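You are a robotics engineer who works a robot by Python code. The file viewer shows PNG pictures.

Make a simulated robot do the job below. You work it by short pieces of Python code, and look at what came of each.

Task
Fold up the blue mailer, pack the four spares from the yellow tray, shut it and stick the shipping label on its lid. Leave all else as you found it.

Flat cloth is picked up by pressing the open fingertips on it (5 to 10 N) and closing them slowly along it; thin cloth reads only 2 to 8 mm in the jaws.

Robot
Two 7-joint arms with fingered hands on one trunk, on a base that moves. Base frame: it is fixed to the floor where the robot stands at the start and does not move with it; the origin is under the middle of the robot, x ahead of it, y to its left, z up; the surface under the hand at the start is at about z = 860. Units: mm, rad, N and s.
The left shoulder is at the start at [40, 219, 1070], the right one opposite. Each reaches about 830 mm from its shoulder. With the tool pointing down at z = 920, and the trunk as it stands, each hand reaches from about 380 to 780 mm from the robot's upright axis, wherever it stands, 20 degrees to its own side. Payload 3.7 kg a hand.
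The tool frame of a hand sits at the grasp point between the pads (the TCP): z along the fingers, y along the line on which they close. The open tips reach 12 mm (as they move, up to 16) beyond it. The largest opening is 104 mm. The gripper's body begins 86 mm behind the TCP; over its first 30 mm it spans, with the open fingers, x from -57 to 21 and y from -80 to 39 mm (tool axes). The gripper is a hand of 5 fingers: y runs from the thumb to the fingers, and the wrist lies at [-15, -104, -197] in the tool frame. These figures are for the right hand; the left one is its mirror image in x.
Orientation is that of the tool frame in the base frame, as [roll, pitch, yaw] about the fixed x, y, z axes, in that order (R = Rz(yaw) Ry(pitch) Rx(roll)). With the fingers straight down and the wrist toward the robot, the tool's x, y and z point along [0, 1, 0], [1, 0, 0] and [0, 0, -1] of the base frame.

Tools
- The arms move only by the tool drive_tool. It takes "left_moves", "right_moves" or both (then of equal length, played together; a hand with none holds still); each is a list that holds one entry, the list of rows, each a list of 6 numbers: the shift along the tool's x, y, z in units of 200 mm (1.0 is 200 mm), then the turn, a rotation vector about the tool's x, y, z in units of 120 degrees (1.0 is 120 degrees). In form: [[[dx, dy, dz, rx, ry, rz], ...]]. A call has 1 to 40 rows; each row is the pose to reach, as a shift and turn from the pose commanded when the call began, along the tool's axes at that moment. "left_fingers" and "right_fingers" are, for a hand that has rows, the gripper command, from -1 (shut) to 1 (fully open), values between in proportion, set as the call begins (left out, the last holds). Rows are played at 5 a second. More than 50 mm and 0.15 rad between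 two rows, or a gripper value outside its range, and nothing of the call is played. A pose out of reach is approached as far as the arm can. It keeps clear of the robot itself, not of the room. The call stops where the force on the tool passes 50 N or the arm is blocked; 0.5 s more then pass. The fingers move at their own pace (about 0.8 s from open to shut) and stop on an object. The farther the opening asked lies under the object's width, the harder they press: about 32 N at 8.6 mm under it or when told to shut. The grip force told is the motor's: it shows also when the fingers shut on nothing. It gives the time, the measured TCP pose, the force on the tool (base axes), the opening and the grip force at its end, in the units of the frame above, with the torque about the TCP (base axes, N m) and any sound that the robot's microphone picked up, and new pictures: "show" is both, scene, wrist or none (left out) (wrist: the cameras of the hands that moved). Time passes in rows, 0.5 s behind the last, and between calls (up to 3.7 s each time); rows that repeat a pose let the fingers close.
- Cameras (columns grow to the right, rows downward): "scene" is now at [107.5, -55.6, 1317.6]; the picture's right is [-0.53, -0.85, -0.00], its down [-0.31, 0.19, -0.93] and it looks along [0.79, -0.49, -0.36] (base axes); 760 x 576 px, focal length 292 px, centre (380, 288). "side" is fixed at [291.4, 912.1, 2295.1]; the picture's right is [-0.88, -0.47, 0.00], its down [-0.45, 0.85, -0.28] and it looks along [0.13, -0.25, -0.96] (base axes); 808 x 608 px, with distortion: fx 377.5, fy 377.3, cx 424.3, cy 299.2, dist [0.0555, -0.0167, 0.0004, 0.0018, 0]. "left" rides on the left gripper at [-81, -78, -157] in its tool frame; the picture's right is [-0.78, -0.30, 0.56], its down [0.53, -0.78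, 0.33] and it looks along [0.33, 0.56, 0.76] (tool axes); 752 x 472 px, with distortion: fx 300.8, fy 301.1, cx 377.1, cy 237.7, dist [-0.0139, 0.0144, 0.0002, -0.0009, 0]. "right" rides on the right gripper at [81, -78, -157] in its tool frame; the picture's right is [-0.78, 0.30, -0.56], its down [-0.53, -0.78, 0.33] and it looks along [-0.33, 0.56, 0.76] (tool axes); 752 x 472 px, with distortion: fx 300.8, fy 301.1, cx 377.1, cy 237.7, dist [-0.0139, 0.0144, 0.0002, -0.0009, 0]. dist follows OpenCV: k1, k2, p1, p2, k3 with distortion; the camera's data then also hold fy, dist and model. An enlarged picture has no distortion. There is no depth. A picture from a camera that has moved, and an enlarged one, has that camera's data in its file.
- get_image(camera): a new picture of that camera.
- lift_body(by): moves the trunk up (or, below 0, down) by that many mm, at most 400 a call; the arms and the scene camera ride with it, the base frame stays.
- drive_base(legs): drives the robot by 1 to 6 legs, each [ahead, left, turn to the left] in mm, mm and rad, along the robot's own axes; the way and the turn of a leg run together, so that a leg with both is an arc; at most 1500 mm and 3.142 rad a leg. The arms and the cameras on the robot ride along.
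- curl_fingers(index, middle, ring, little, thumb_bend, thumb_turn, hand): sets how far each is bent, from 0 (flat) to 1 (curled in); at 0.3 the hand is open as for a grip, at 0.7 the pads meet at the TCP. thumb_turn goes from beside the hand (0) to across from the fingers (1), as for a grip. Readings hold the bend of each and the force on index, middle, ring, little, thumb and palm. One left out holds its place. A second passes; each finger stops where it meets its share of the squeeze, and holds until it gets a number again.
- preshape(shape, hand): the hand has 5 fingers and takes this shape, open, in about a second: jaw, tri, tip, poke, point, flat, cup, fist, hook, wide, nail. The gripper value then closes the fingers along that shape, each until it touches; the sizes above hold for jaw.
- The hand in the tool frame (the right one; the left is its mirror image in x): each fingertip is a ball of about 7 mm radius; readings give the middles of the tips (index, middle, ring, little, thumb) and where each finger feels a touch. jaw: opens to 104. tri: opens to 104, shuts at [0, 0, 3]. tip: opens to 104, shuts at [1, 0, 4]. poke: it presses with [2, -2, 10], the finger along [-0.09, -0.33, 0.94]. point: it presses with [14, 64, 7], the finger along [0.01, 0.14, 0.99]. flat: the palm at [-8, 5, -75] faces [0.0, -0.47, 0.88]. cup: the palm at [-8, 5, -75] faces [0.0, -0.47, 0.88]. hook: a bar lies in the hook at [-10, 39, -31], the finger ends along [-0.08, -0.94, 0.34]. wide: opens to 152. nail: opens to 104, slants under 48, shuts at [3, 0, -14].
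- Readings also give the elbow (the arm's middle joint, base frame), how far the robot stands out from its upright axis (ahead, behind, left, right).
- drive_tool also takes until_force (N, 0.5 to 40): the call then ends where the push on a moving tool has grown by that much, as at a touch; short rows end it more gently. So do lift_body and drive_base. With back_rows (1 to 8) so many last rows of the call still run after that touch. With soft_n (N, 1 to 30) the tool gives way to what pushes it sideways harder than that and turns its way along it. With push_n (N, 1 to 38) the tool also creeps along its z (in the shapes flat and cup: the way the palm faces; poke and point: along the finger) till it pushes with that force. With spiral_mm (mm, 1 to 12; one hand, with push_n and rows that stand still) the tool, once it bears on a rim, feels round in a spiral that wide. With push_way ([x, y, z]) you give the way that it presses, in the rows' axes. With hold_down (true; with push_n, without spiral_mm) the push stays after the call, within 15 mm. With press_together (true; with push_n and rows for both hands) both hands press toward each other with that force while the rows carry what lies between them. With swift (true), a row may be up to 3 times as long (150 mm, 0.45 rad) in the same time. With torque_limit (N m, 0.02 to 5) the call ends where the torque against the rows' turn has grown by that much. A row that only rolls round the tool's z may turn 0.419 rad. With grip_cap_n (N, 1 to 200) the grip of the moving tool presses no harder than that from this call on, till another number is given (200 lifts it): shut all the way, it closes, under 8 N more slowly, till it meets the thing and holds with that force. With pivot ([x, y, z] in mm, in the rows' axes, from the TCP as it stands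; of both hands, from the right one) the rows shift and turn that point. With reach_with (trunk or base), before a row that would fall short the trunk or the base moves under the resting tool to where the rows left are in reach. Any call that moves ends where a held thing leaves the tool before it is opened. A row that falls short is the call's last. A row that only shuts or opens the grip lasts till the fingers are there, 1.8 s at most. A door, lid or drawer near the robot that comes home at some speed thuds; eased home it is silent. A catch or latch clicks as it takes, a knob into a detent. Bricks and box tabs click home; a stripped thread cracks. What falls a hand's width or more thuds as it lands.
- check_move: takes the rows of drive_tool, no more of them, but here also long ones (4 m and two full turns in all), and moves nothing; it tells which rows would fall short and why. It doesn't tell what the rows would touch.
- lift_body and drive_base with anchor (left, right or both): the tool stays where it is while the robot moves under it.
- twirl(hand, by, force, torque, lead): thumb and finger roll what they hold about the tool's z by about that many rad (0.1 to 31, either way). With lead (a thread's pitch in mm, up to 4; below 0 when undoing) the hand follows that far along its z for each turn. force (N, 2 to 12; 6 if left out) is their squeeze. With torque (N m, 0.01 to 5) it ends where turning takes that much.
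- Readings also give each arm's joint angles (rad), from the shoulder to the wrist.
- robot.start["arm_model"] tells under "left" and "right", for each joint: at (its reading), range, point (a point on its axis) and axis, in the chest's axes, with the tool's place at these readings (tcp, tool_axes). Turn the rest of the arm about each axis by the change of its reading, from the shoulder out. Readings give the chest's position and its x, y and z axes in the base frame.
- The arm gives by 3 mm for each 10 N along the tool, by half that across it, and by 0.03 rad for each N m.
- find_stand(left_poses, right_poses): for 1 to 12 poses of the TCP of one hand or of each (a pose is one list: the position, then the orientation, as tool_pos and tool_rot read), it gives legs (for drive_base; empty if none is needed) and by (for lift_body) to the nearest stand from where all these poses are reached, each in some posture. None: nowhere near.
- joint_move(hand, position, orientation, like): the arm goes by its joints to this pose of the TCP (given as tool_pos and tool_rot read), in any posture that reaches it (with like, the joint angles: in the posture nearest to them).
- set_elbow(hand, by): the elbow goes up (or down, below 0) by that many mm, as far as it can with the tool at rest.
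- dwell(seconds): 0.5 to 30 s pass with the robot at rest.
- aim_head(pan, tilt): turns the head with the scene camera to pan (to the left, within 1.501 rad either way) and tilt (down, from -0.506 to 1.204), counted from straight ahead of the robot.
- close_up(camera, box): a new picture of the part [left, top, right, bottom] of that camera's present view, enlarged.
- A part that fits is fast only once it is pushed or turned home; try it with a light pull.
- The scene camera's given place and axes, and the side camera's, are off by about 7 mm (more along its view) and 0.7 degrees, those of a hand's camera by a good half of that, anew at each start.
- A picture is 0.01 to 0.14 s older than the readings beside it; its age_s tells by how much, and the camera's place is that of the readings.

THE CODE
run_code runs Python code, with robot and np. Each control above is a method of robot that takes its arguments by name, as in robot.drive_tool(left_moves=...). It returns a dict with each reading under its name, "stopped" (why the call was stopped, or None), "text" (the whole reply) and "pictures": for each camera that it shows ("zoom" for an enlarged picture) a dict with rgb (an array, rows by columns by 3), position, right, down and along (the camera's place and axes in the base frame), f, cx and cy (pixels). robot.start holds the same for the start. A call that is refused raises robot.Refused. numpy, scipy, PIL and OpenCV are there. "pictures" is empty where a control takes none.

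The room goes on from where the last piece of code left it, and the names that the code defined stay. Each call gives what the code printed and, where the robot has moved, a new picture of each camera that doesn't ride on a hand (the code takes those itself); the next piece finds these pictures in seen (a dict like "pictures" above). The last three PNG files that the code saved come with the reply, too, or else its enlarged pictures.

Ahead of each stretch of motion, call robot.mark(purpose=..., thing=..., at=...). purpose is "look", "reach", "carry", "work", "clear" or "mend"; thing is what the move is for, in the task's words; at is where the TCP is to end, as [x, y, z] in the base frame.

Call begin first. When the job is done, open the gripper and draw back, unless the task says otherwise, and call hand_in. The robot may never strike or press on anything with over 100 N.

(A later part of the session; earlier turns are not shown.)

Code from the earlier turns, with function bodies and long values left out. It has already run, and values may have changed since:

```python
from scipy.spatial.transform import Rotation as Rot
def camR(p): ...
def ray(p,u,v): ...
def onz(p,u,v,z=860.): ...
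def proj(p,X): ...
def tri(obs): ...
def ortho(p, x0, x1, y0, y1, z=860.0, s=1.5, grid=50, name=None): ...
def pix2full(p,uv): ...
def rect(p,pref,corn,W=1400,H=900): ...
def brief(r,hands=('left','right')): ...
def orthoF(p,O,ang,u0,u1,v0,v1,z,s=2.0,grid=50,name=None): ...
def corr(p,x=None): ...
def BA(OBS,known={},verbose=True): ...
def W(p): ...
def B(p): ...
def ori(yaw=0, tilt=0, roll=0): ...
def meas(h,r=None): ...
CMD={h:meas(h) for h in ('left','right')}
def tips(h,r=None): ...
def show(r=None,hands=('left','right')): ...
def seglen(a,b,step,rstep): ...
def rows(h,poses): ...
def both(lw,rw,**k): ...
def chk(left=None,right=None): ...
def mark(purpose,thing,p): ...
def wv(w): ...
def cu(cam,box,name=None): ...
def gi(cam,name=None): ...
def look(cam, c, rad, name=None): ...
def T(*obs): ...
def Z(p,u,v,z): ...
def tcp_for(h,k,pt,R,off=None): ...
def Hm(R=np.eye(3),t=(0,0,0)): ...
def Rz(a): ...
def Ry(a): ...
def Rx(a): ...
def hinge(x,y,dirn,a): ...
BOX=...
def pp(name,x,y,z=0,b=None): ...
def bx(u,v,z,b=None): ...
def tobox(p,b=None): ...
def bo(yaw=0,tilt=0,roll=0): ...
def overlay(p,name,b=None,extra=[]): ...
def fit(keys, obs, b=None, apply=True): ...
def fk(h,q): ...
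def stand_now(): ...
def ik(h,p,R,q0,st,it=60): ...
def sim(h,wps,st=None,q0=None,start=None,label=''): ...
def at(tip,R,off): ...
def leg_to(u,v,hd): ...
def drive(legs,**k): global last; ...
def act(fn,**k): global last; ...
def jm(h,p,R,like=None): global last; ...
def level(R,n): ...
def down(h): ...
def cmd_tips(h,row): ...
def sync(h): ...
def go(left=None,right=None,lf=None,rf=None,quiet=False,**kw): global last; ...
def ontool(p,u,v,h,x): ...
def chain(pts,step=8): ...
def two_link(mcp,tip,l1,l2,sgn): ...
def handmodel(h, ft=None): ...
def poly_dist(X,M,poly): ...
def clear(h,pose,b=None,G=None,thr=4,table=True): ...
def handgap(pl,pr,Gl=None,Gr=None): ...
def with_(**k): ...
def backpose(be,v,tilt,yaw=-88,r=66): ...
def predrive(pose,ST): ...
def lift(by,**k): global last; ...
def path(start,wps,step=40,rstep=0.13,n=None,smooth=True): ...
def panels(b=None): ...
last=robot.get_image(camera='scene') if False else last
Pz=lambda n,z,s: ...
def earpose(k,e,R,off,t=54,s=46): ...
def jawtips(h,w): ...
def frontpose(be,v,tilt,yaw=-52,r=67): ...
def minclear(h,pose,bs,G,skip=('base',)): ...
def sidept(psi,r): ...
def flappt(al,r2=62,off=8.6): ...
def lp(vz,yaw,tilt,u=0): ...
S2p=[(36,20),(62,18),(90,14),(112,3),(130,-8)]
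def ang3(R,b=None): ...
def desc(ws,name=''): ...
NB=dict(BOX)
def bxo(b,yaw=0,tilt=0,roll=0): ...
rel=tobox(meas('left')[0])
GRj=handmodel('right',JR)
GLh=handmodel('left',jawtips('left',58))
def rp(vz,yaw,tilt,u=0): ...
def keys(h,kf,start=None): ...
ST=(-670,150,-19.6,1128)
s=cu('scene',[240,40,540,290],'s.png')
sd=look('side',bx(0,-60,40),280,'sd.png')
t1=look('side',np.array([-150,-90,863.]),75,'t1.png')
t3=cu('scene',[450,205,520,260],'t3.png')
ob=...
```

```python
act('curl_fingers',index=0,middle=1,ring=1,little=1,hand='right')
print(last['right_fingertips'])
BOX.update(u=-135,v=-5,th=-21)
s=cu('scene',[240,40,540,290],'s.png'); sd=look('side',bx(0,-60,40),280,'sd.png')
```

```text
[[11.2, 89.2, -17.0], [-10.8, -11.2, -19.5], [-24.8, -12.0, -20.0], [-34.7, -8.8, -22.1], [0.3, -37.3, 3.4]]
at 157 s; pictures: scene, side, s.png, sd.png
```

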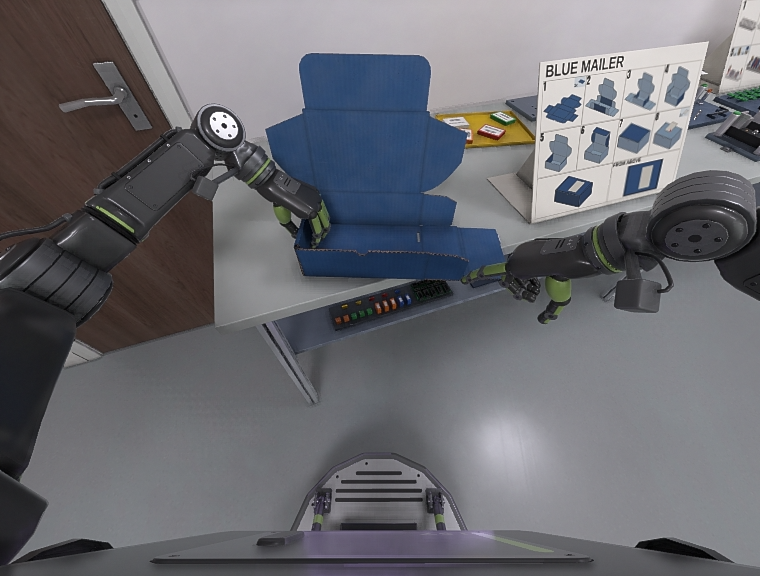

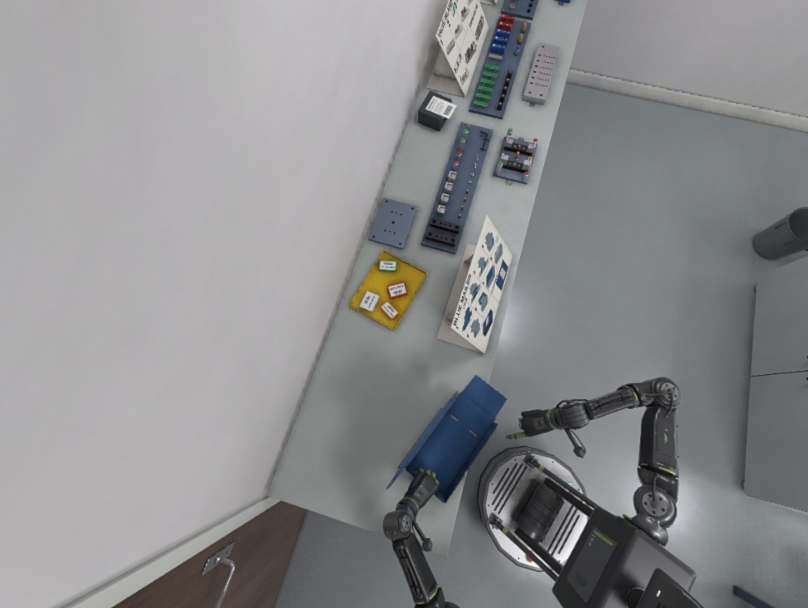

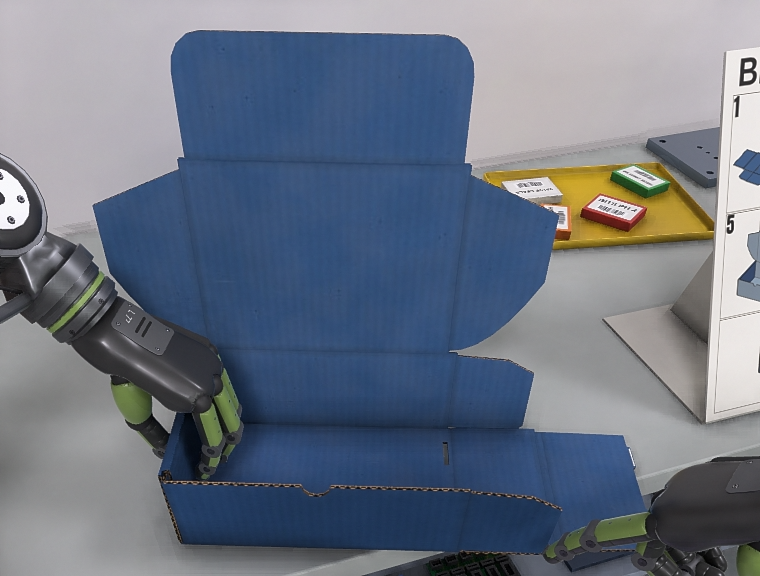

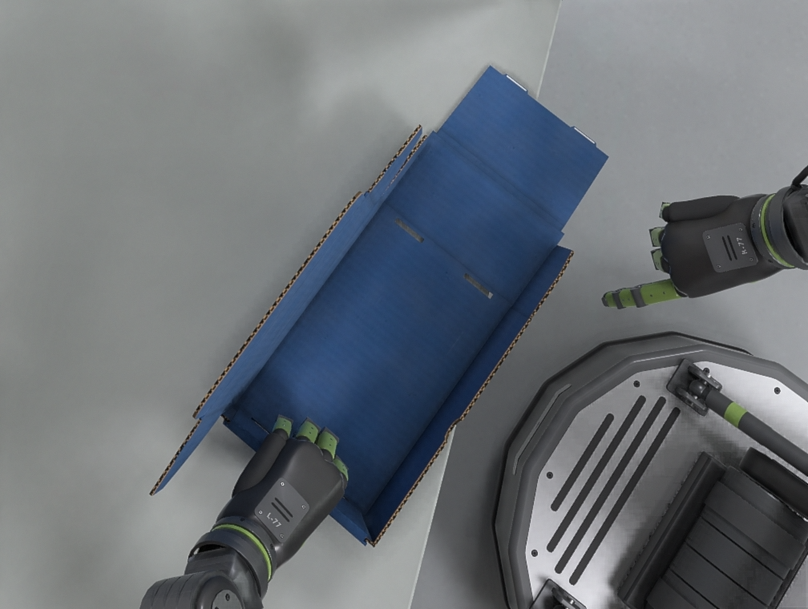

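```python
ob=[(sd,490,65,'r2R',78,70,1.4),(sd,608,156,'r2R',78,-70,1.4),(sd,564,234,'sR',81.5,-77.5,1.4),(s,624,435,'r2R',78,70,1.4),
(s,562,509,'eFR',71.5,-62),(s,533,372,'eBR',71.5,62),(s,559,215,'dR',71,118),(s,545,281,'dR',71,66),(s,94,205,'dL',71,-118),(s,471,164,'lid',150.5,-107.4),(s,178,158,'lid',150.5,107.4),(sd,571,256,'eFR',71.5,-62),(sd,426,137,'eBR',71.5,62),(sd,151,494,'dL',71,-118)]
fit(['u','v','th','front','back','lid','eFR','eBR','dR','dL'],ob)
print(tobox(meas('left')[0]),ang3(meas('left')[1]))
print(Z(sd,561,0,860),Z(sd,541,98,860),Z(sd,451,432,860),Z(sd,409,608,860))
for u_ in(-70,-40,0,40,70): print(u_,bx(u_,-255,0),bx(u_,-284,0))
```

```text
{'u': -138.6, 'v': -12.5, 'th': -21.7, 'front': 66.8, 'back': 82.5, 'lid': 1.8, 'eFR': 13.1, 'eBR': 2.0, 'dR': 3.2, 'dL': 4.2} res mm [0.62 0.79 0.97 0.46 2.06 1.7  0.82 1.04 2.08 0.96 1.04 2.16 1.87 0.82]
[-14.32 117.51  30.6 ] [-96.22  -0.09  -0.17]
[-230.14 -384.87  860.  ] [-234.15 -286.24  860.  ] [-227.52   30.27  860.  ] [-228.97  181.21  860.  ]
-70 [-297.99 -223.49  862.8 ] [-308.73 -250.43  862.8 ]
-40 [-270.12 -234.59  862.8 ] [-280.86 -261.53  862.8 ]
0 [-232.96 -249.4   862.8 ] [-243.7  -276.34  862.8 ]
40 [-195.8 -264.2  862.8] [-206.54 -291.14  862.8 ]
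70 [-167.93 -275.3   862.8 ] [-178.67 -302.24  862.8 ]
at 157 s; pictures: none, as the robot has not moved
```

```python
BOX.update(front=84.6,eFR=-1)
pl_,Rl_=CMD['left']
mark('clear','left side wall of the mailer',pl_+[0,0,-3])
go(left=[(pl_+[0,0,-2],Rl_),(pl_+[0,0,-3],Rl_),(pl_+[0,0,-3],Rl_)],lf=wv(50))
print(last['right_fingertips'])
s=cu('scene',[270,170,400,290],'s.png'); sd=look('side',bx(0,80,40),130,'sd.png')
```

```text
t 158.0 stopped: None chest z 1125.0 []
  left p [-108.54  102.3   890.  ] err [-0.2  -0.13  0.02] 0.1 F [-0.04 -0.2   1.1 ] w 47.2 elbow [-252.62  394.68 1045.8 ] ff [0.0, 0.0, 0.1, 0.0, 0.1, 0.0]
     q [1.248, 0.543, -1.072, 1.15, 1.782, -1.499, -1.182]
  TEXT: left joints allow a turn about the tool's z of: [0.873, -4.189]
[[12.2, 97.0, -24.4], [-9.9, -16.0, -47.6], [-23.2, -20.6, -49.3], [-33.7, -20.3, -44.5], [0.3, -37.3, 3.4]]
at 158 s; pictures: scene, side, s.png, sd.png
```

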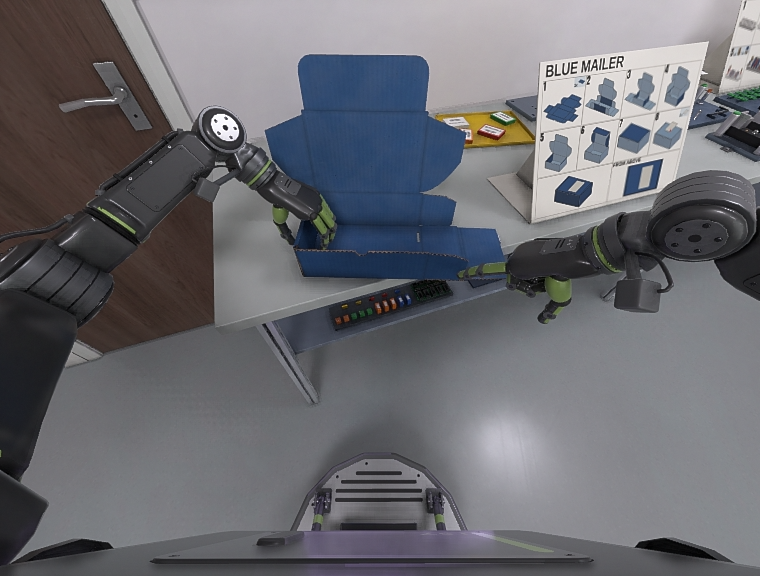

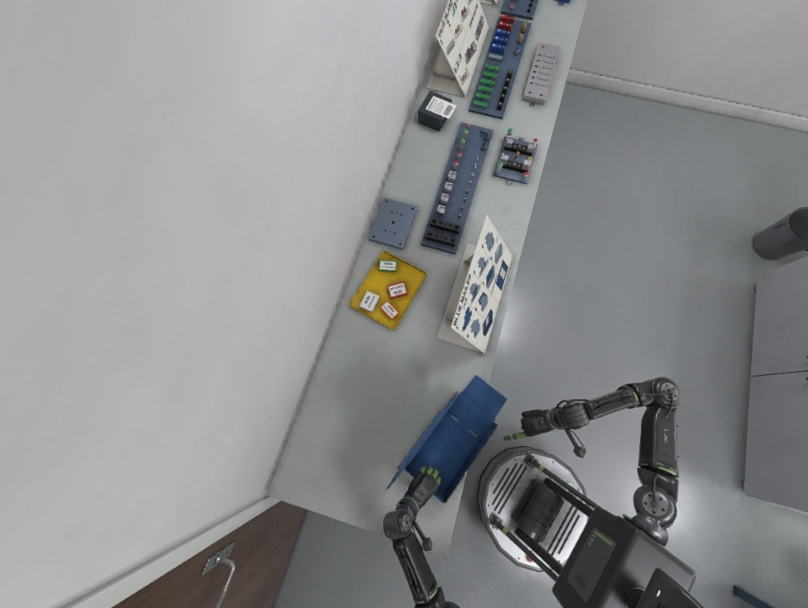

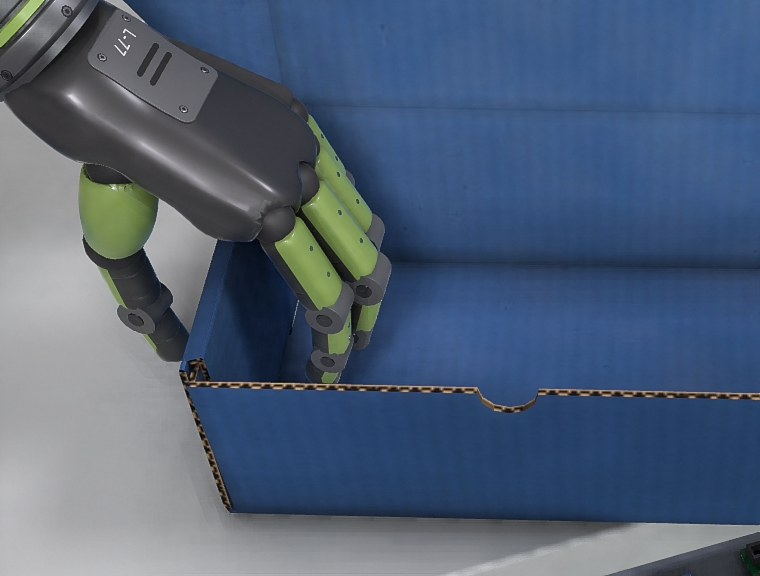

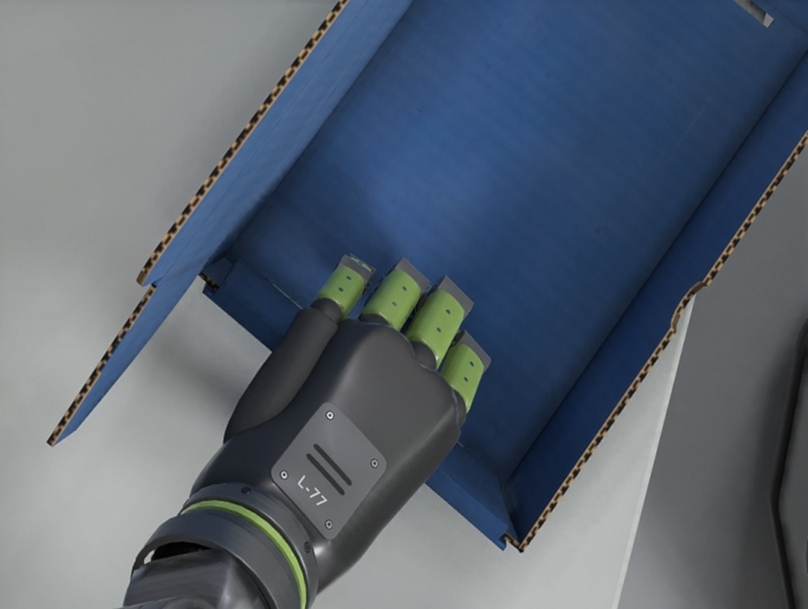

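```python
FTR=np.array([12.2,97.0,-24.4])
GRi=handmodel('right')
HL=(bx(14,40,15),bo(-85,0,15))
lw=keys('left',[(2,(bx(-14,115,78),bo(-96))),(3,(bx(-11,106,104),bo(-94,0,2))),(5,(bx(4,58,106),bo(-89,0,9))),(7,(bx(13,41,55),bo(-86,0,14))),(9,HL)])
E2=[(0,62),(25,66),(50,73),(75,82),(95,90),(115,94),(134,96)]
ewR=[earpose('eFR',e,bo(y,-6),FTR,t=54,s=38) for e,y in E2]
preE=(ewR[0][0]+bo()[:,1]*-14,ewR[0][1])
rw=keys('right',[(7,preE),(9,preE)])
print([minclear('left',w_,[panels()],GLh) for w_ in lw])
print([minclear('right',w_,[panels()],GRi) for w_ in rw])
chk(lw,rw)
mark('reach','floor of the mailer (to hold it down)',HL[0])
go(left=lw,right=rw,lf=wv(58))
mark('work','hold the mailer floor down',HL[0])
go(left=[CMD['left']]*5,push_n=18,hold_down=True,push_way=down('left'))
s=cu('scene',[240,40,540,290],'s.png'); sd=look('side',bx(0,-60,40),280,'sd.png')
```

```text
[(21.1, 'r2L'), (23.3, 'r2L'), (24.5, 'r1L'), (14.6, 'sL'), (20.3, 'r1L'), (17.0, 'r1L'), (10.7, 'r2L'), (8.3, 'r2L'), (8.7, 'r2L')]
[(29.9, 'eFR'), (25.1, 'eFR'), (21.1, 'eFR'), (17.7, 'eFR'), (15.3, 'eFR'), (13.7, 'eFR'), (13.2, 'eFR'), (13.2, 'eFR'), (13.2, 'eFR')]
every row is in reach
left fingertips at the last pose, as now bent (base frame): [[182.0, 1014.0, 872.0], [198.0, 1014.0, 877.0], [212.0, 1014.0, 885.0], [225.0, 1011.0, 900.0], [193.0, 1080.0, 875.0]]
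right fingertips at the last pose, as now bent (base frame): [[38.0, 859.0, 898.0], [-13.0, 761.0, 933.0], [-5.0, 749.0, 935.0], [3.0, 743.0, 930.0], [-37.0, 745.0, 885.0]]
t 160.3 stopped: None chest z 1123.1 []
  left p [-110.05   19.04  878.5 ] err [ 0.88 -0.58  1.23] 0.3 F [-0.08 -0.39  0.1 ] w 56.8 elbow [-258.22  382.57 1028.6 ] ff [0.2, 0.1, 0.0, 0.1, 0.0, 0.0]
     q [1.192, 0.508, -1.117, 1.4, 1.484, -1.129, -0.871]
  right p [-365.21 -206.3   886.  ] err [ 0.32 -1.38  2.32] 0.4 F [-0.51  0.   -0.6 ] w 122.1 elbow [-686.3  -377.16 1058.1 ] ff [0.0, 0.0, 0.1, 0.0, 0.0, 0.0]
     q [0.986, 1.183, -0.981, 2.065, 1.531, -1.182, -0.253]
  TEXT: left joints allow a turn about the tool's z of: [2.094, -2.443] | right joints allow a turn about the tool's z of: [2.793, -2.967]
t 161.8 stopped: None chest z 1122.7 []
  left p [-109.47   18.92  876.6 ] err [ 0.2  -0.59 13.41] 1.2 F [-0.43  2.34 19.2 ] w 59.2 elbow [-259.46  384.47 1023.3 ] ff [14.7, 0.0, 0.1, 0.1, 3.9, 0.0]
     q [1.176, 0.508, -1.108, 1.395, 1.485, -1.108, -0.885]
  TEXT: left joints allow a turn about the tool's z of: [2.094, -2.793]
at 162 s; pictures: scene, side, s.png, sd.png
```

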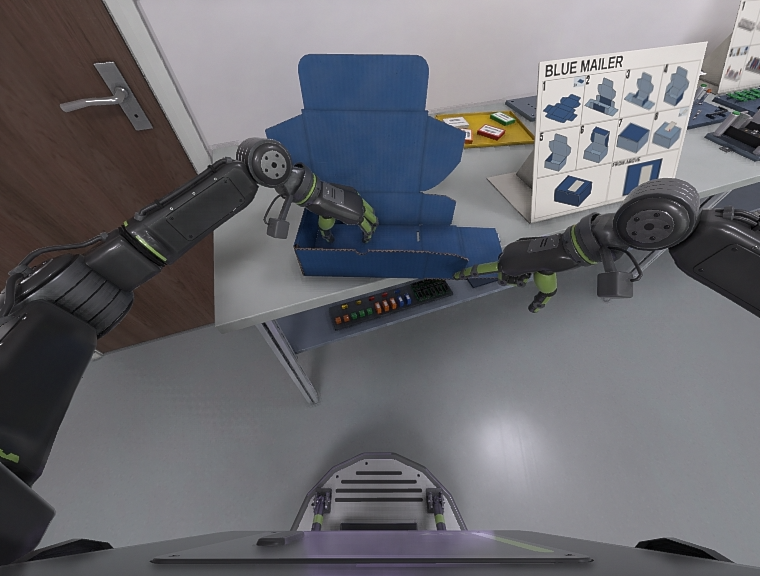

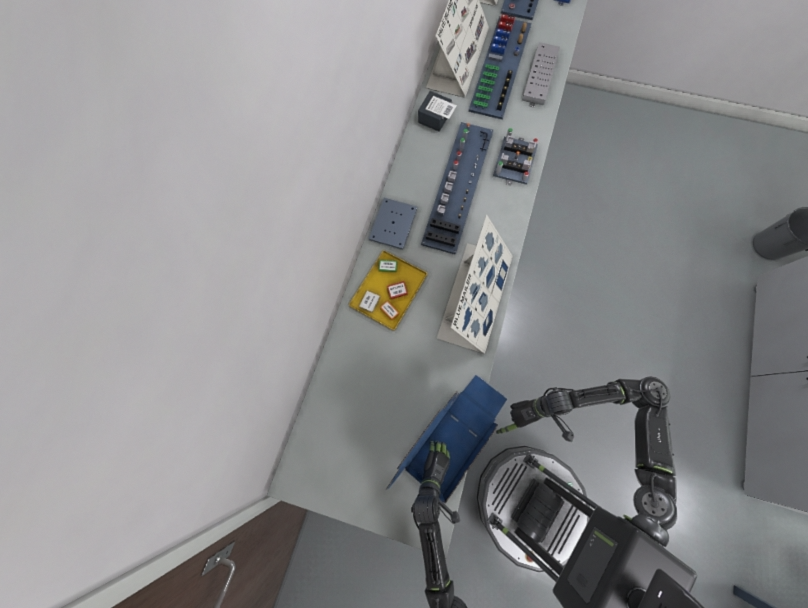

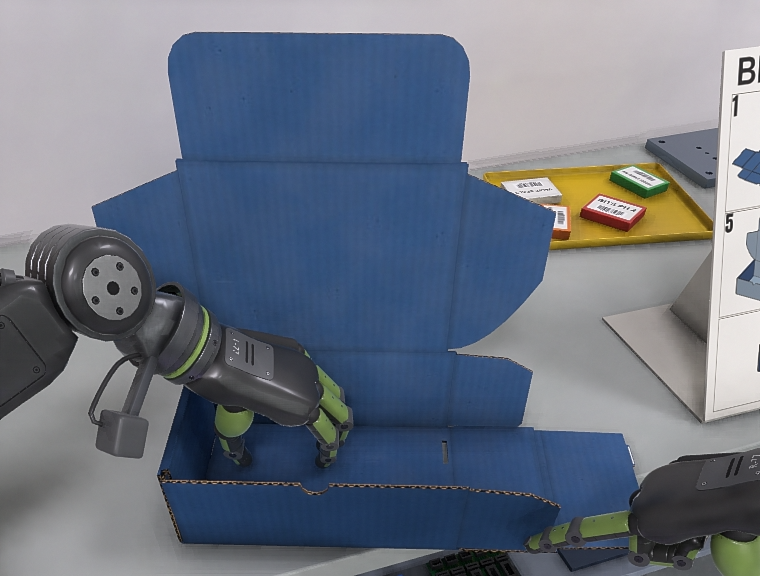

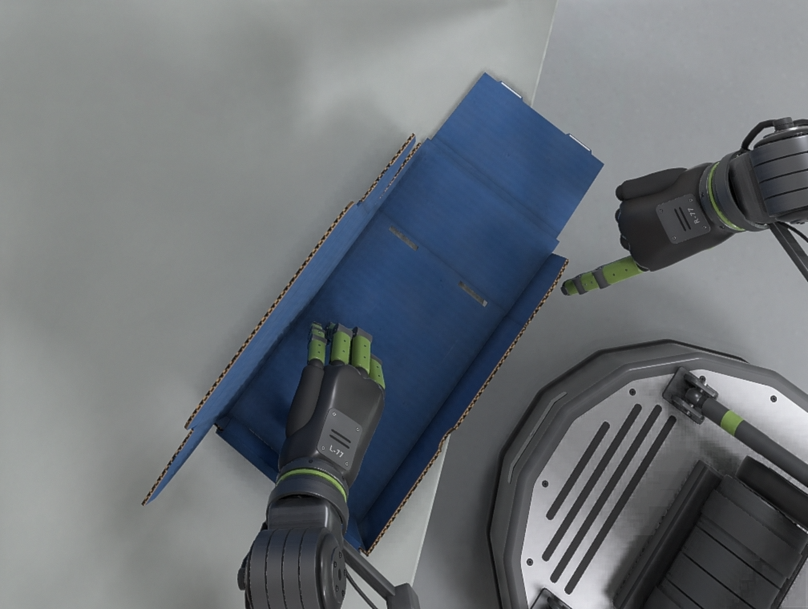

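```python
pl_,Rl_=CMD['left']
R2_=Rot.from_rotvec(np.radians(1.5)*np.cross(Rl_[:,1]*[1,1,0],[0,0,1])/np.linalg.norm(Rl_[:2,1])).as_matrix()@Rl_
print((R2_@[0,36,3])[2]-(Rl_@[0,36,3])[2])
go(left=[(pl_,R2_)]*3,push_n=18,hold_down=True,push_way=down('left'))
ob=[(sd,485,72,'r2R',78,70,1.4),(sd,604,164,'r2R',78,-70,1.4),(sd,558,241,'sR',81.5,-77.5,1.4),(s,623,433,'r2R',78,70,1.4),
(s,560,507,'eFR',71.5,-62),(s,532,370,'eBR',71.5,62),(s,556,215,'dR',71,118),(s,543,281,'dR',71,66),(s,92,207,'dL',71,-118),(s,467,163,'lid',150.5,-107.4),(s,176,159,'lid',150.5,107.4),(sd,566,264,'eFR',71.5,-62),(sd,420,143,'eBR',71.5,62),(sd,143,505,'dL',71,-118),(s,164,481,'front',79,-115.5),(s,468,488,'front',79,115.5)]
fit(['u','v','th','front','back','lid','eFR','eBR','dR','dL'],ob)
```

```text
0.9433640885840604
t 162.8 stopped: None chest z 1122.7 []
  left p [-109.96   18.51  875.7 ] err [-0.38 -0.8  11.96] 0.4 F [-0.83  1.4  18.5 ] w 57.3 elbow [-259.72  386.16 1020.7 ] ff [6.1, 0.1, 0.0, 0.0, 11.5, 0.0]
     q [1.168, 0.515, -1.1, 1.398, 1.489, -1.1, -0.887]
  TEXT: left joints allow a turn about the tool's z of: [2.094, -2.793]
{'u': -138.7, 'v': -11.1, 'th': -21.6, 'front': 85.1, 'back': 82.7, 'lid': 2.3, 'eFR': -3.0, 'eBR': 1.0, 'dR': 3.8, 'dL': 3.2} res mm [0.99 1.67 0.86 1.23 0.75 1.24 0.54 0.83 0.55 0.57 0.41 3.52 0.66 0.87 1.61 0.34]
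at 163 s; pictures: scene, side
```

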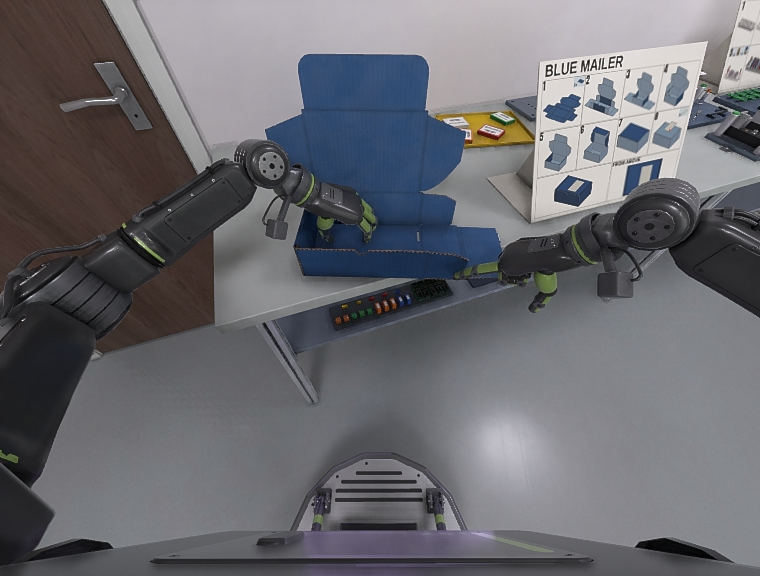

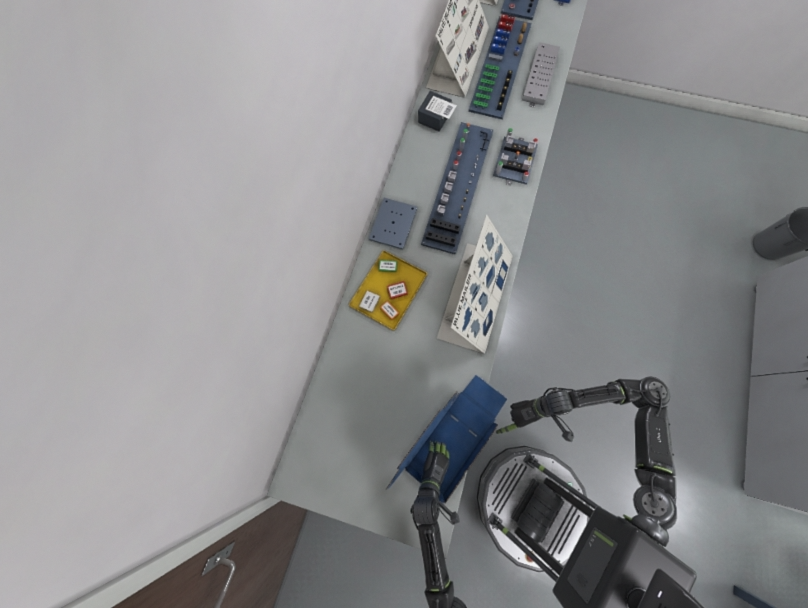

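```python
def tipR(u,v,z,yaw,tilt=-6,roll=0): return at(bx(u,v,z),bo(yaw,tilt,roll),FTR)
ewR=[earpose('eFR',e,bo(y,-6),FTR,t=54,s=38) for e,y in E2]
back1=[earpose('eFR',e,bo(y,-6),FTR,t=54,s=38) for e,y in [(118,95),(100,92)]]
around=[tipR(-18,-150,43,90,-6,-3),tipR(20,-195,46,88,-8,-9),tipR(75,-208,46,87,-10,-16),tipR(103,-200,44,87,-10,-19),tipR(106,-172,42,87,-10,-19)]
Eb=[(0,87,-19),(25,88,-15),(50,89,-10),(75,90,-6),(95,90,-4),(115,90,-3),(134,88,-2)]
ebR=[earpose('eBR',e,bo(y,-10 if e<30 else -7,ro),FTR,t=54,s=41) for e,y,ro in Eb]
q=sim('right',ewR[-1:]+around+ebR[:3])
b1=with_(eFR=92)
for w_ in around: print(tobox(w_[0]+w_[1]@FTR),clear('right',w_,b1,GRi,thr=10))
for (e,_,_),w_ in zip(Eb,ebR): print(e,tobox(w_[0]+w_[1]@FTR),clear('right',w_,with_(eFR=92,eBR=e),GRi,thr=8))
for (e,_),w_ in zip(E2,ewR): print(e,tobox(w_[0]+w_[1]@FTR),clear('right',w_,with_(eFR=e),GRi,thr=8))
```

```text
right [-218.3  -174.69  888.99] q [1.23, 0.6, -1.06, 1.28, 1.67, -1.51, -1.03] margin 0.50 j6 worst 0 elbow [-510.86 -306.87 1042.2 ] wrist [-226.44 -258.81 1096.09]
 right [-235.3  -240.72  892.33] q [1.2, 0.75, -1.01, 1.31, 1.68, -1.47, -1.07] margin 0.54 j6 worst 0 elbow [-550.09 -334.2  1045.48] wrist [-262.11 -319.62 1099.93]
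 right [-219.39 -296.37  900.18] q [1.23, 0.77, -1.0, 1.21, 1.63, -1.44, -1.18] margin 0.57 j6 worst 0 elbow [-553.85 -338.77 1054.66] wrist [-266.33 -358.72 1109.82]
 right [-174.88 -328.52  905.26] q [1.29, 0.68, -1.01, 1.03, 1.55, -1.37, -1.31] margin 0.64 j6 worst 0 elbow [-528.74 -325.63 1062.59] wrist [-243.58 -372.47 1113.56]
 right [-145.75 -331.49  903.98] q [1.31, 0.61, -1.01, 0.9, 1.52, -1.32, -1.38] margin 0.69 j6 worst 0 elbow [-508.27 -311.54 1065.59] wrist [-224.3  -370.92 1109.69]
 right [-132.64 -306.57  901.98] q [1.31, 0.57, -1.02, 0.92, 1.5, -1.3, -1.32] margin 0.71 j6 worst 0 elbow [-498.11 -302.8  1063.96] wrist [-211.18 -346.   1107.69]
 right [-145.45 -298.79  898.16] q [1.28, 0.62, -1.02, 1.04, 1.49, -1.29, -1.26] margin 0.72 j6 worst 0 elbow [-512.52 -312.64 1056.93] wrist [-223.99 -338.22 1103.88]
 right [-165.23 -289.22  900.19] q [1.28, 0.64, -1.03, 1.08, 1.53, -1.36, -1.22] margin 0.65 j6 worst 0 elbow [-518.11 -317.07 1057.93] wrist [-229.8  -335.83 1109.24]
 right [-177.89 -271.32  896.52] q [1.27, 0.63, -1.01, 1.07, 1.6, -1.42, -1.22] margin 0.59 j6 worst 0 elbow [-516.66 -315.11 1054.58] wrist [-228.29 -336.55 1104.48]
[ -18. -150.   43.] []
[  20. -195.   46.] []
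[  75. -208.   46.] []
[ 103. -200.   44.] []
[ 106. -172.   42.] ['index-eBR 6']
0 [  91.22 -169.5    38.18] ['index-eBR -8']
25 [  67.79 -168.08   41.17] ['index-eBR -0']
50 [  47.14 -156.8    43.81] ['index-eBR 0']
75 [  33.16 -137.78   45.59] ['index-eBR 0']
95 [  28.59 -119.36   46.18] ['index-eBR 0', 'palm-dR 6']
115 [  30.54 -100.47   45.93] ['index-eBR 0', 'ring-dR 6', 'little-dR -5', 'palm-dR -7']
134 [ 38.23 -84.17  44.95] ['index-eBR 0', 'ring-dR -1', 'little-dR -7', 'palm-dR -16']
0 [ -89.34 -169.5    35.72] ['index-eFR 0']
25 [ -65.8  -168.08   37.75] ['index-eFR 0']
50 [ -45.06 -156.8    39.54] ['index-eFR 0']
75 [ -31.02 -137.78   40.75] ['index-eFR 0']
95 [ -26.42 -119.36   41.15] ['index-eFR 0']
115 [ -28.39 -100.47   40.98] ['index-eFR 0']
134 [-36.11 -84.17  40.31] ['index-eFR 0']
at 163 s; pictures: none, as the robot has not moved
```

```python
Eb=[(0,87,-19),(25,87,-17),(50,86,-15),(75,83,-14),(95,79,-14),(115,75,-14),(134,72,-14)]
ebR=[earpose('eBR',e,bo(y,-10 if e<30 else -7,ro),FTR,t=54,s=41) for e,y,ro in Eb]
for (e,_,_),w_ in zip(Eb,ebR): print(e,clear('right',w_,with_(eFR=92,eBR=e),GRi,thr=8),handgap(meas('left'),w_,GLh,GRi))
around=[tipR(-18,-150,43,90,-6,-3),tipR(20,-198,46,88,-8,-9),tipR(75,-210,46,87,-10,-16),tipR(105,-202,44,87,-10,-19),tipR(109,-172,42,87,-10,-19)]
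kf=[(1,ewR[0]),(3,ewR[1]),(5,ewR[2]),(7,ewR[3]),(9,ewR[4]),(11,ewR[5]),(13,ewR[6]),(14,ewR[6]),(16,back1[0]),(18,back1[1]),(20,around[0]),(22,around[1]),(24,around[2]),(25,around[3]),(27,around[4])]
rw=keys('right',kf)
chk(None,rw)
mark('work','fold the front right ear of the mailer',ewR[6][0])
go(right=rw)
print(last['left_finger forces'])
s=cu('scene',[300,130,540,300],'s.png'); sd=look('side',bx(0,-120,40),170,'sd.png')
```

```text
0 ['index-eBR -8'] (156, 'ring', 'index')
25 ['index-eBR -1'] (147, 'middle', 'index')
50 ['index-eBR 0'] (131, 'middle', 'index')
75 ['index-eBR 0'] (111, 'middle', 'index')
95 ['index-eBR 0'] (92, 'middle', 'index')
115 ['index-eBR 0'] (73, 'middle', 'index')
134 ['index-eBR 0'] (59, 'middle', 'index')
every row is in reach
right fingertips at the last pose, as now bent (base frame): [[247.0, 822.0, 905.0], [229.0, 728.0, 961.0], [241.0, 725.0, 971.0], [250.0, 723.0, 978.0], [228.0, 686.0, 906.0]]
t 168.9 stopped: None chest z 1127.6 []
  right p [-129.53 -306.38  902.6 ] err [0.58 1.05 0.04] 0.2 F [ 0.4   0.43 -0.2 ] w 122.1 elbow [-497.79 -299.69 1064.7 ] ff [0.0, 0.0, 0.0, 0.1, 0.0, 0.0]
     q [1.311, 0.538, -1.009, 0.899, 1.47, -1.297, -1.325]
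  TEXT: right joints allow a turn about the tool's z of: [3.491, -0.349]
[7.5, 0.0, 0.1, 0.0, 11.1, 0.0]
at 169 s; pictures: scene, side, s.png, sd.png
```

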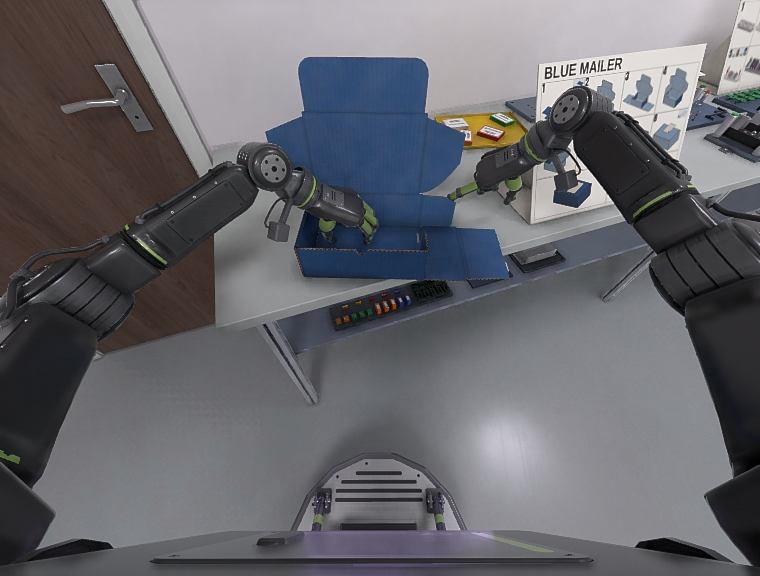

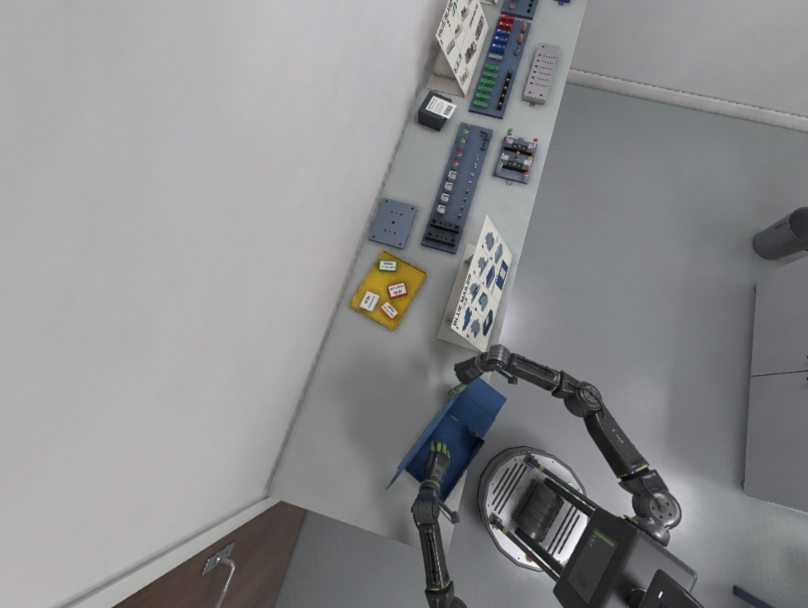

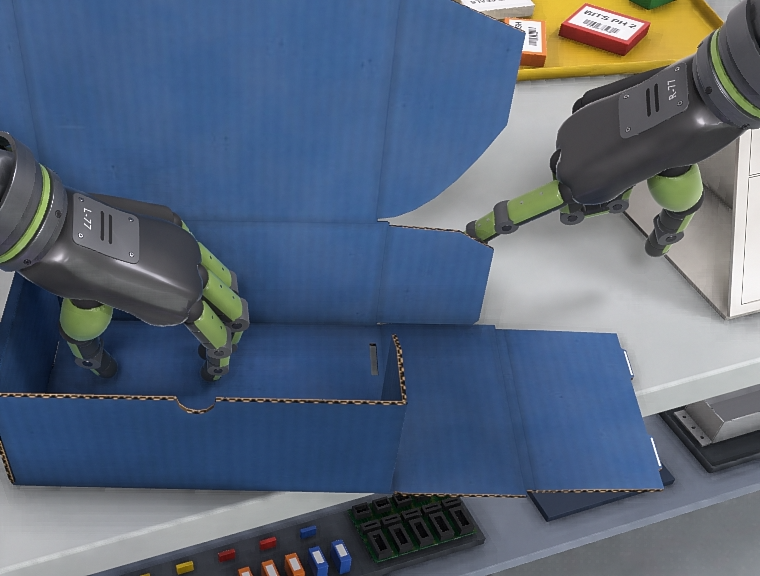

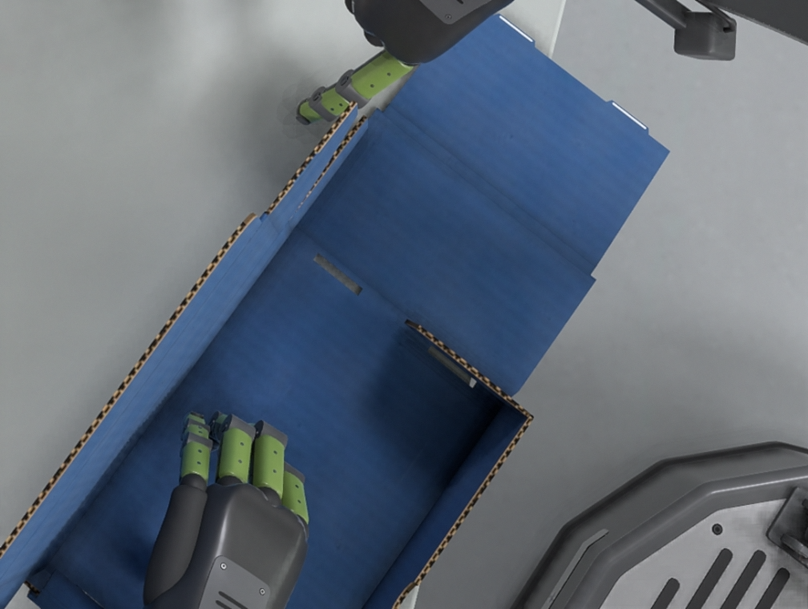

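```python
BOX['eFR']=90
fit(['u','v','th','front','back','eFR','eBR'],[(sd,670,152,'r2R',78,-70,1.4),(sd,596,278,'sR',81.5,-77.5,1.4),(s,617,333,'r2R',78,70,1.4),(s,663,489,'r2R',78,-70,1.4),(s,493,247,'eBR',71.5,62),(sd,366,118,'eBR',71.5,62),(sd,531,417,'front',79,115.5),(s,405,403,'front',79,115.5),(sd,407,321,'eFR',71.5,-62),(s,394,336,'eFR',71.5,-62)])
ebR=[earpose('eBR',e,bo(y,-10 if e<30 else -7,ro),FTR,t=54,s=41) for e,y,ro in Eb]
back2=[earpose('eBR',e,bo(y,-7,-14),FTR,t=54,s=41) for e,y in [(118,73),(100,74)]]
out=[tipR(20,-152,50,74,-4,-11),tipR(-5,-205,66,70,6,-6)]
print([clear('right',w_,with_(eBR=92),GRi,thr=10) for w_ in out])
kf=[(2,ebR[0]),(4,ebR[1]),(6,ebR[2]),(8,ebR[3]),(10,ebR[4]),(12,ebR[5]),(14,ebR[6]),(15,ebR[6]),(17,back2[0]),(19,back2[1]),(21,out[0]),(24,out[1])]
rw=keys('right',kf)
chk(None,rw)
mark('work','fold the back right ear of the mailer',ebR[6][0])
go(right=rw)
print(last['left_finger forces'])
s=cu('scene',[300,130,540,300],'s.png'); sd=look('side',bx(0,-120,40),170,'sd.png')
```

```text
{'u': -138.0, 'v': -12.6, 'th': -21.9, 'front': 89.5, 'back': 70.4, 'eFR': 90.3, 'eBR': 13.4} res mm [0.83 1.37 1.03 0.62 0.26 0.06 3.78 1.42 5.42 0.77]
[[], []]
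every row is in reach
right fingertips at the last pose, as now bent (base frame): [[128.0, 808.0, 929.0], [92.0, 707.0, 953.0], [104.0, 697.0, 960.0], [113.0, 692.0, 965.0], [77.0, 687.0, 889.0]]
t 174.8 stopped: None chest z 1126.6 []
  right p [-272.04 -281.42  892.8 ] err [-2.08 -0.19 -2.98] 0.3 F [-0.12 -0.08 -0.2 ] w 122.2 elbow [-644.43 -367.04 1037.9 ] ff [0.0, 0.0, 0.0, 0.0, 0.0, 0.0]
     q [0.969, 1.026, -0.867, 1.566, 1.749, -1.14, -0.883]
  TEXT: right joints allow a turn about the tool's z of: [3.316, -2.269]
[7.0, 0.0, 0.0, 0.0, 10.9, 0.0]
at 175 s; pictures: scene, side, s.png, sd.png
```

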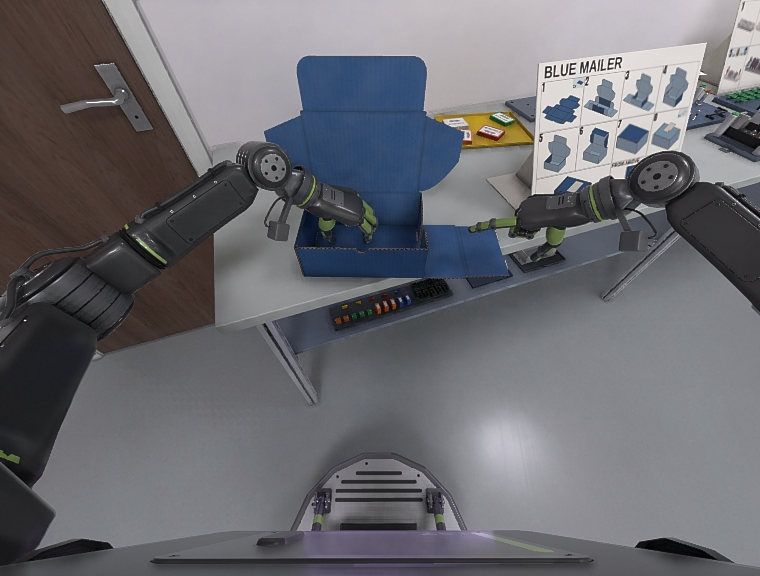

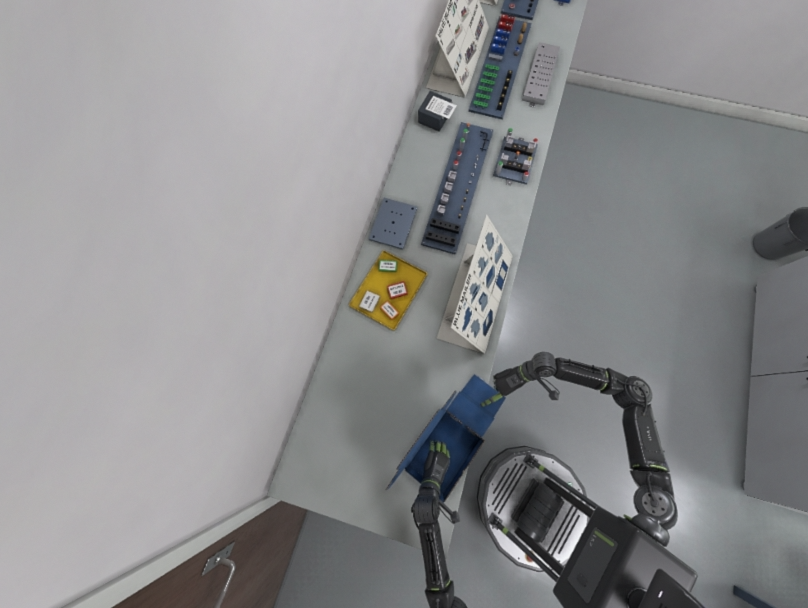

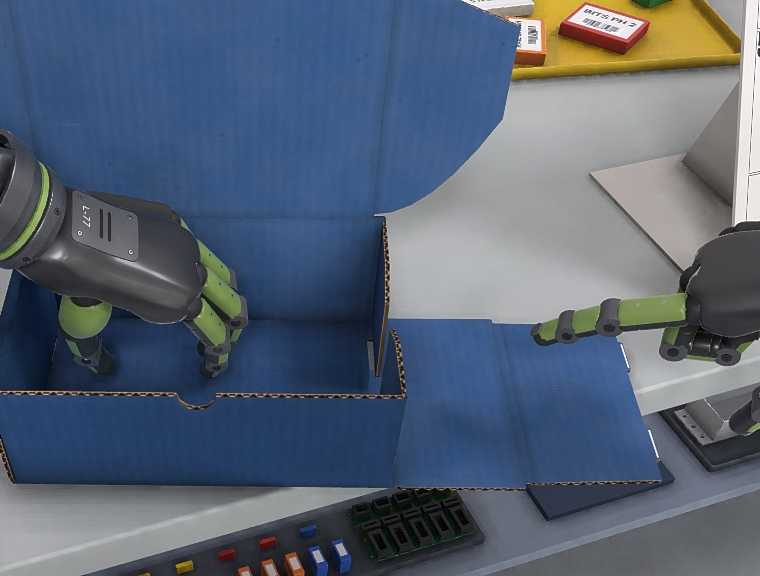

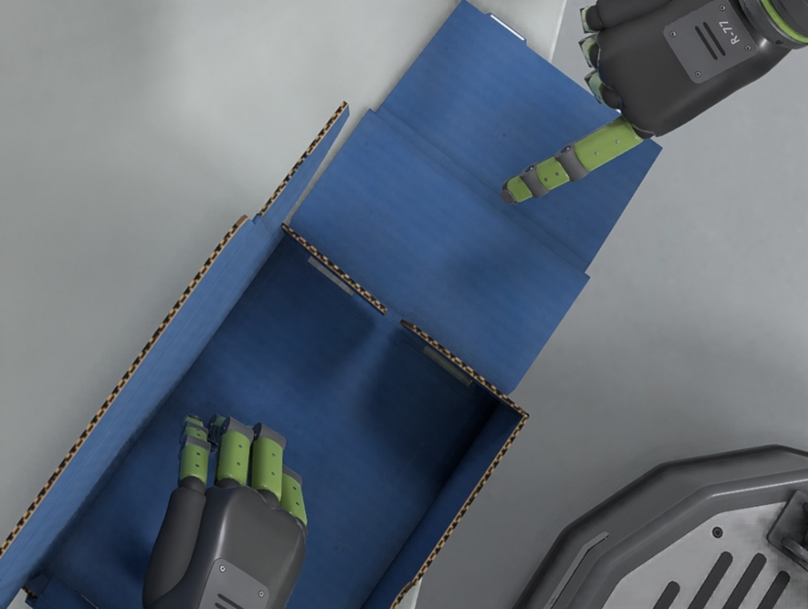

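```python
BOX.update(back=83,eBR=92,front=86)
fit(['u','v','th','front','back','eFR','eBR','lid','dR'],[(sd,662,149,'r2R',78,-70,1.4),(sd,589,275,'sR',81.5,-77.5,1.4),(sd,370,109,'sR',81.5,77.5,1.4),(s,663,487,'r2R',78,-70,1.4),(s,491,319,'sR',81.5,77.5,1.4),(sd,525,414,'front',79,115.5),(s,404,397,'front',79,115.5),(sd,402,321,'eFR',71.5,-62),(s,393,331,'eFR',71.5,-62),
(sd,385,313,'eBR',71.5,62),(sd,284,226,'back',80,-115.5),(s,384,216,'back',80,-115.5),(s,519,25,'dR',71,118),(sd,346,103,'dR',71,118),(s,502,120,'dR',71,66)])
overlay(s,'o1.png');overlay(sd,'o2.png')
S1=[((-17,143),62,45,(0,0),-48),((5,141),64,45,(12,8),-44),((30,140),72,42,(27,24),-28),((55,139),84,34,(46,30),-8),((80,139),90,24,(69,30),0)]
swR=[rp(sidept(*a),y,t_,u_) for a,y,t_,_,u_ in S1]+[rp(flappt(al),90,t_) for al,t_ in S2p]
for w_,st_ in zip(swR,[x[3] for x in S1]+[(89,al) for al,_ in S2p]):
    b_=with_(sR=st_[0],r1R=st_[1]/2,r2R=st_[1]/2)
    print(st_,tobox(w_[0]),clear('right',w_,b_,GRj,thr=12),handgap(meas('left'),w_,GLh,GRj)[0])
```

```text
{'u': -137.9, 'v': -11.1, 'th': -20.8, 'front': 90.8, 'back': 85.3, 'eFR': 89.3, 'eBR': 92.0, 'lid': -4.7, 'dR': 3.7} res mm [0.55 2.04 0.49 4.57 0.46 2.99 1.69 5.24 1.59 0.89 1.43 2.89 0.43 0.32 0.18]
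(0, 0) [ -71.66 -275.81  -67.25] ['index-r2R 1', 'middle-r2R -10', 'ring-r2R -9', 'little-r2R 3'] 248
(12, 8) [ -66.91 -280.33  -13.15] ['index-r2R -8', 'middle-r2R -8', 'ring-r2R -5', 'little-r2R 6'] 238
(27, 24) [ -48.02 -265.25   46.15] ['index-r2R -1', 'middle-r2R -5', 'ring-r2R 2'] 214
(46, 30) [ -22.47 -230.13   94.53] ['index-r2R -3', 'middle-r2R -4', 'ring-r2R -0', 'little-r2R 9'] 178
(69, 30) [ -11.   -178.48  123.69] ['index-r2R -5', 'middle-r2R -6', 'ring-r2R -4', 'little-r2R 5'] 135
(89, 36) [ -11.   -123.58  132.26] ['index-r2R -2', 'middle-r2R -2', 'ring-r2R 1'] 87
(89, 62) [ -11.   -101.32  114.43] ['index-r2R -1', 'middle-r2R -2', 'ring-r2R 2'] 59
(89, 90) [-11.   -89.24  87.98] ['index-r2R -0', 'middle-r2R -1', 'ring-r2R 3', 'thumb-eFR 8', 'thumb-sR -1', 'thumb-r1R -0', 'thumb-r2R 6'] 36
(89, 112) [-11.   -90.06  70.49] ['index-r2R 0', 'middle-r2R -0', 'ring-r2R 4', 'thumb-eFR 5', 'thumb-sR 1', 'thumb-r1R 6'] 25
(89, 130) [-11.   -96.16  58.83] ['index-r2R 0', 'middle-r2R -0', 'ring-r2R 4', 'thumb-eFR 10', 'thumb-sR 8', 'thumb-r1R 11'] 20
at 175 s; pictures: o1.png, o2.png
```

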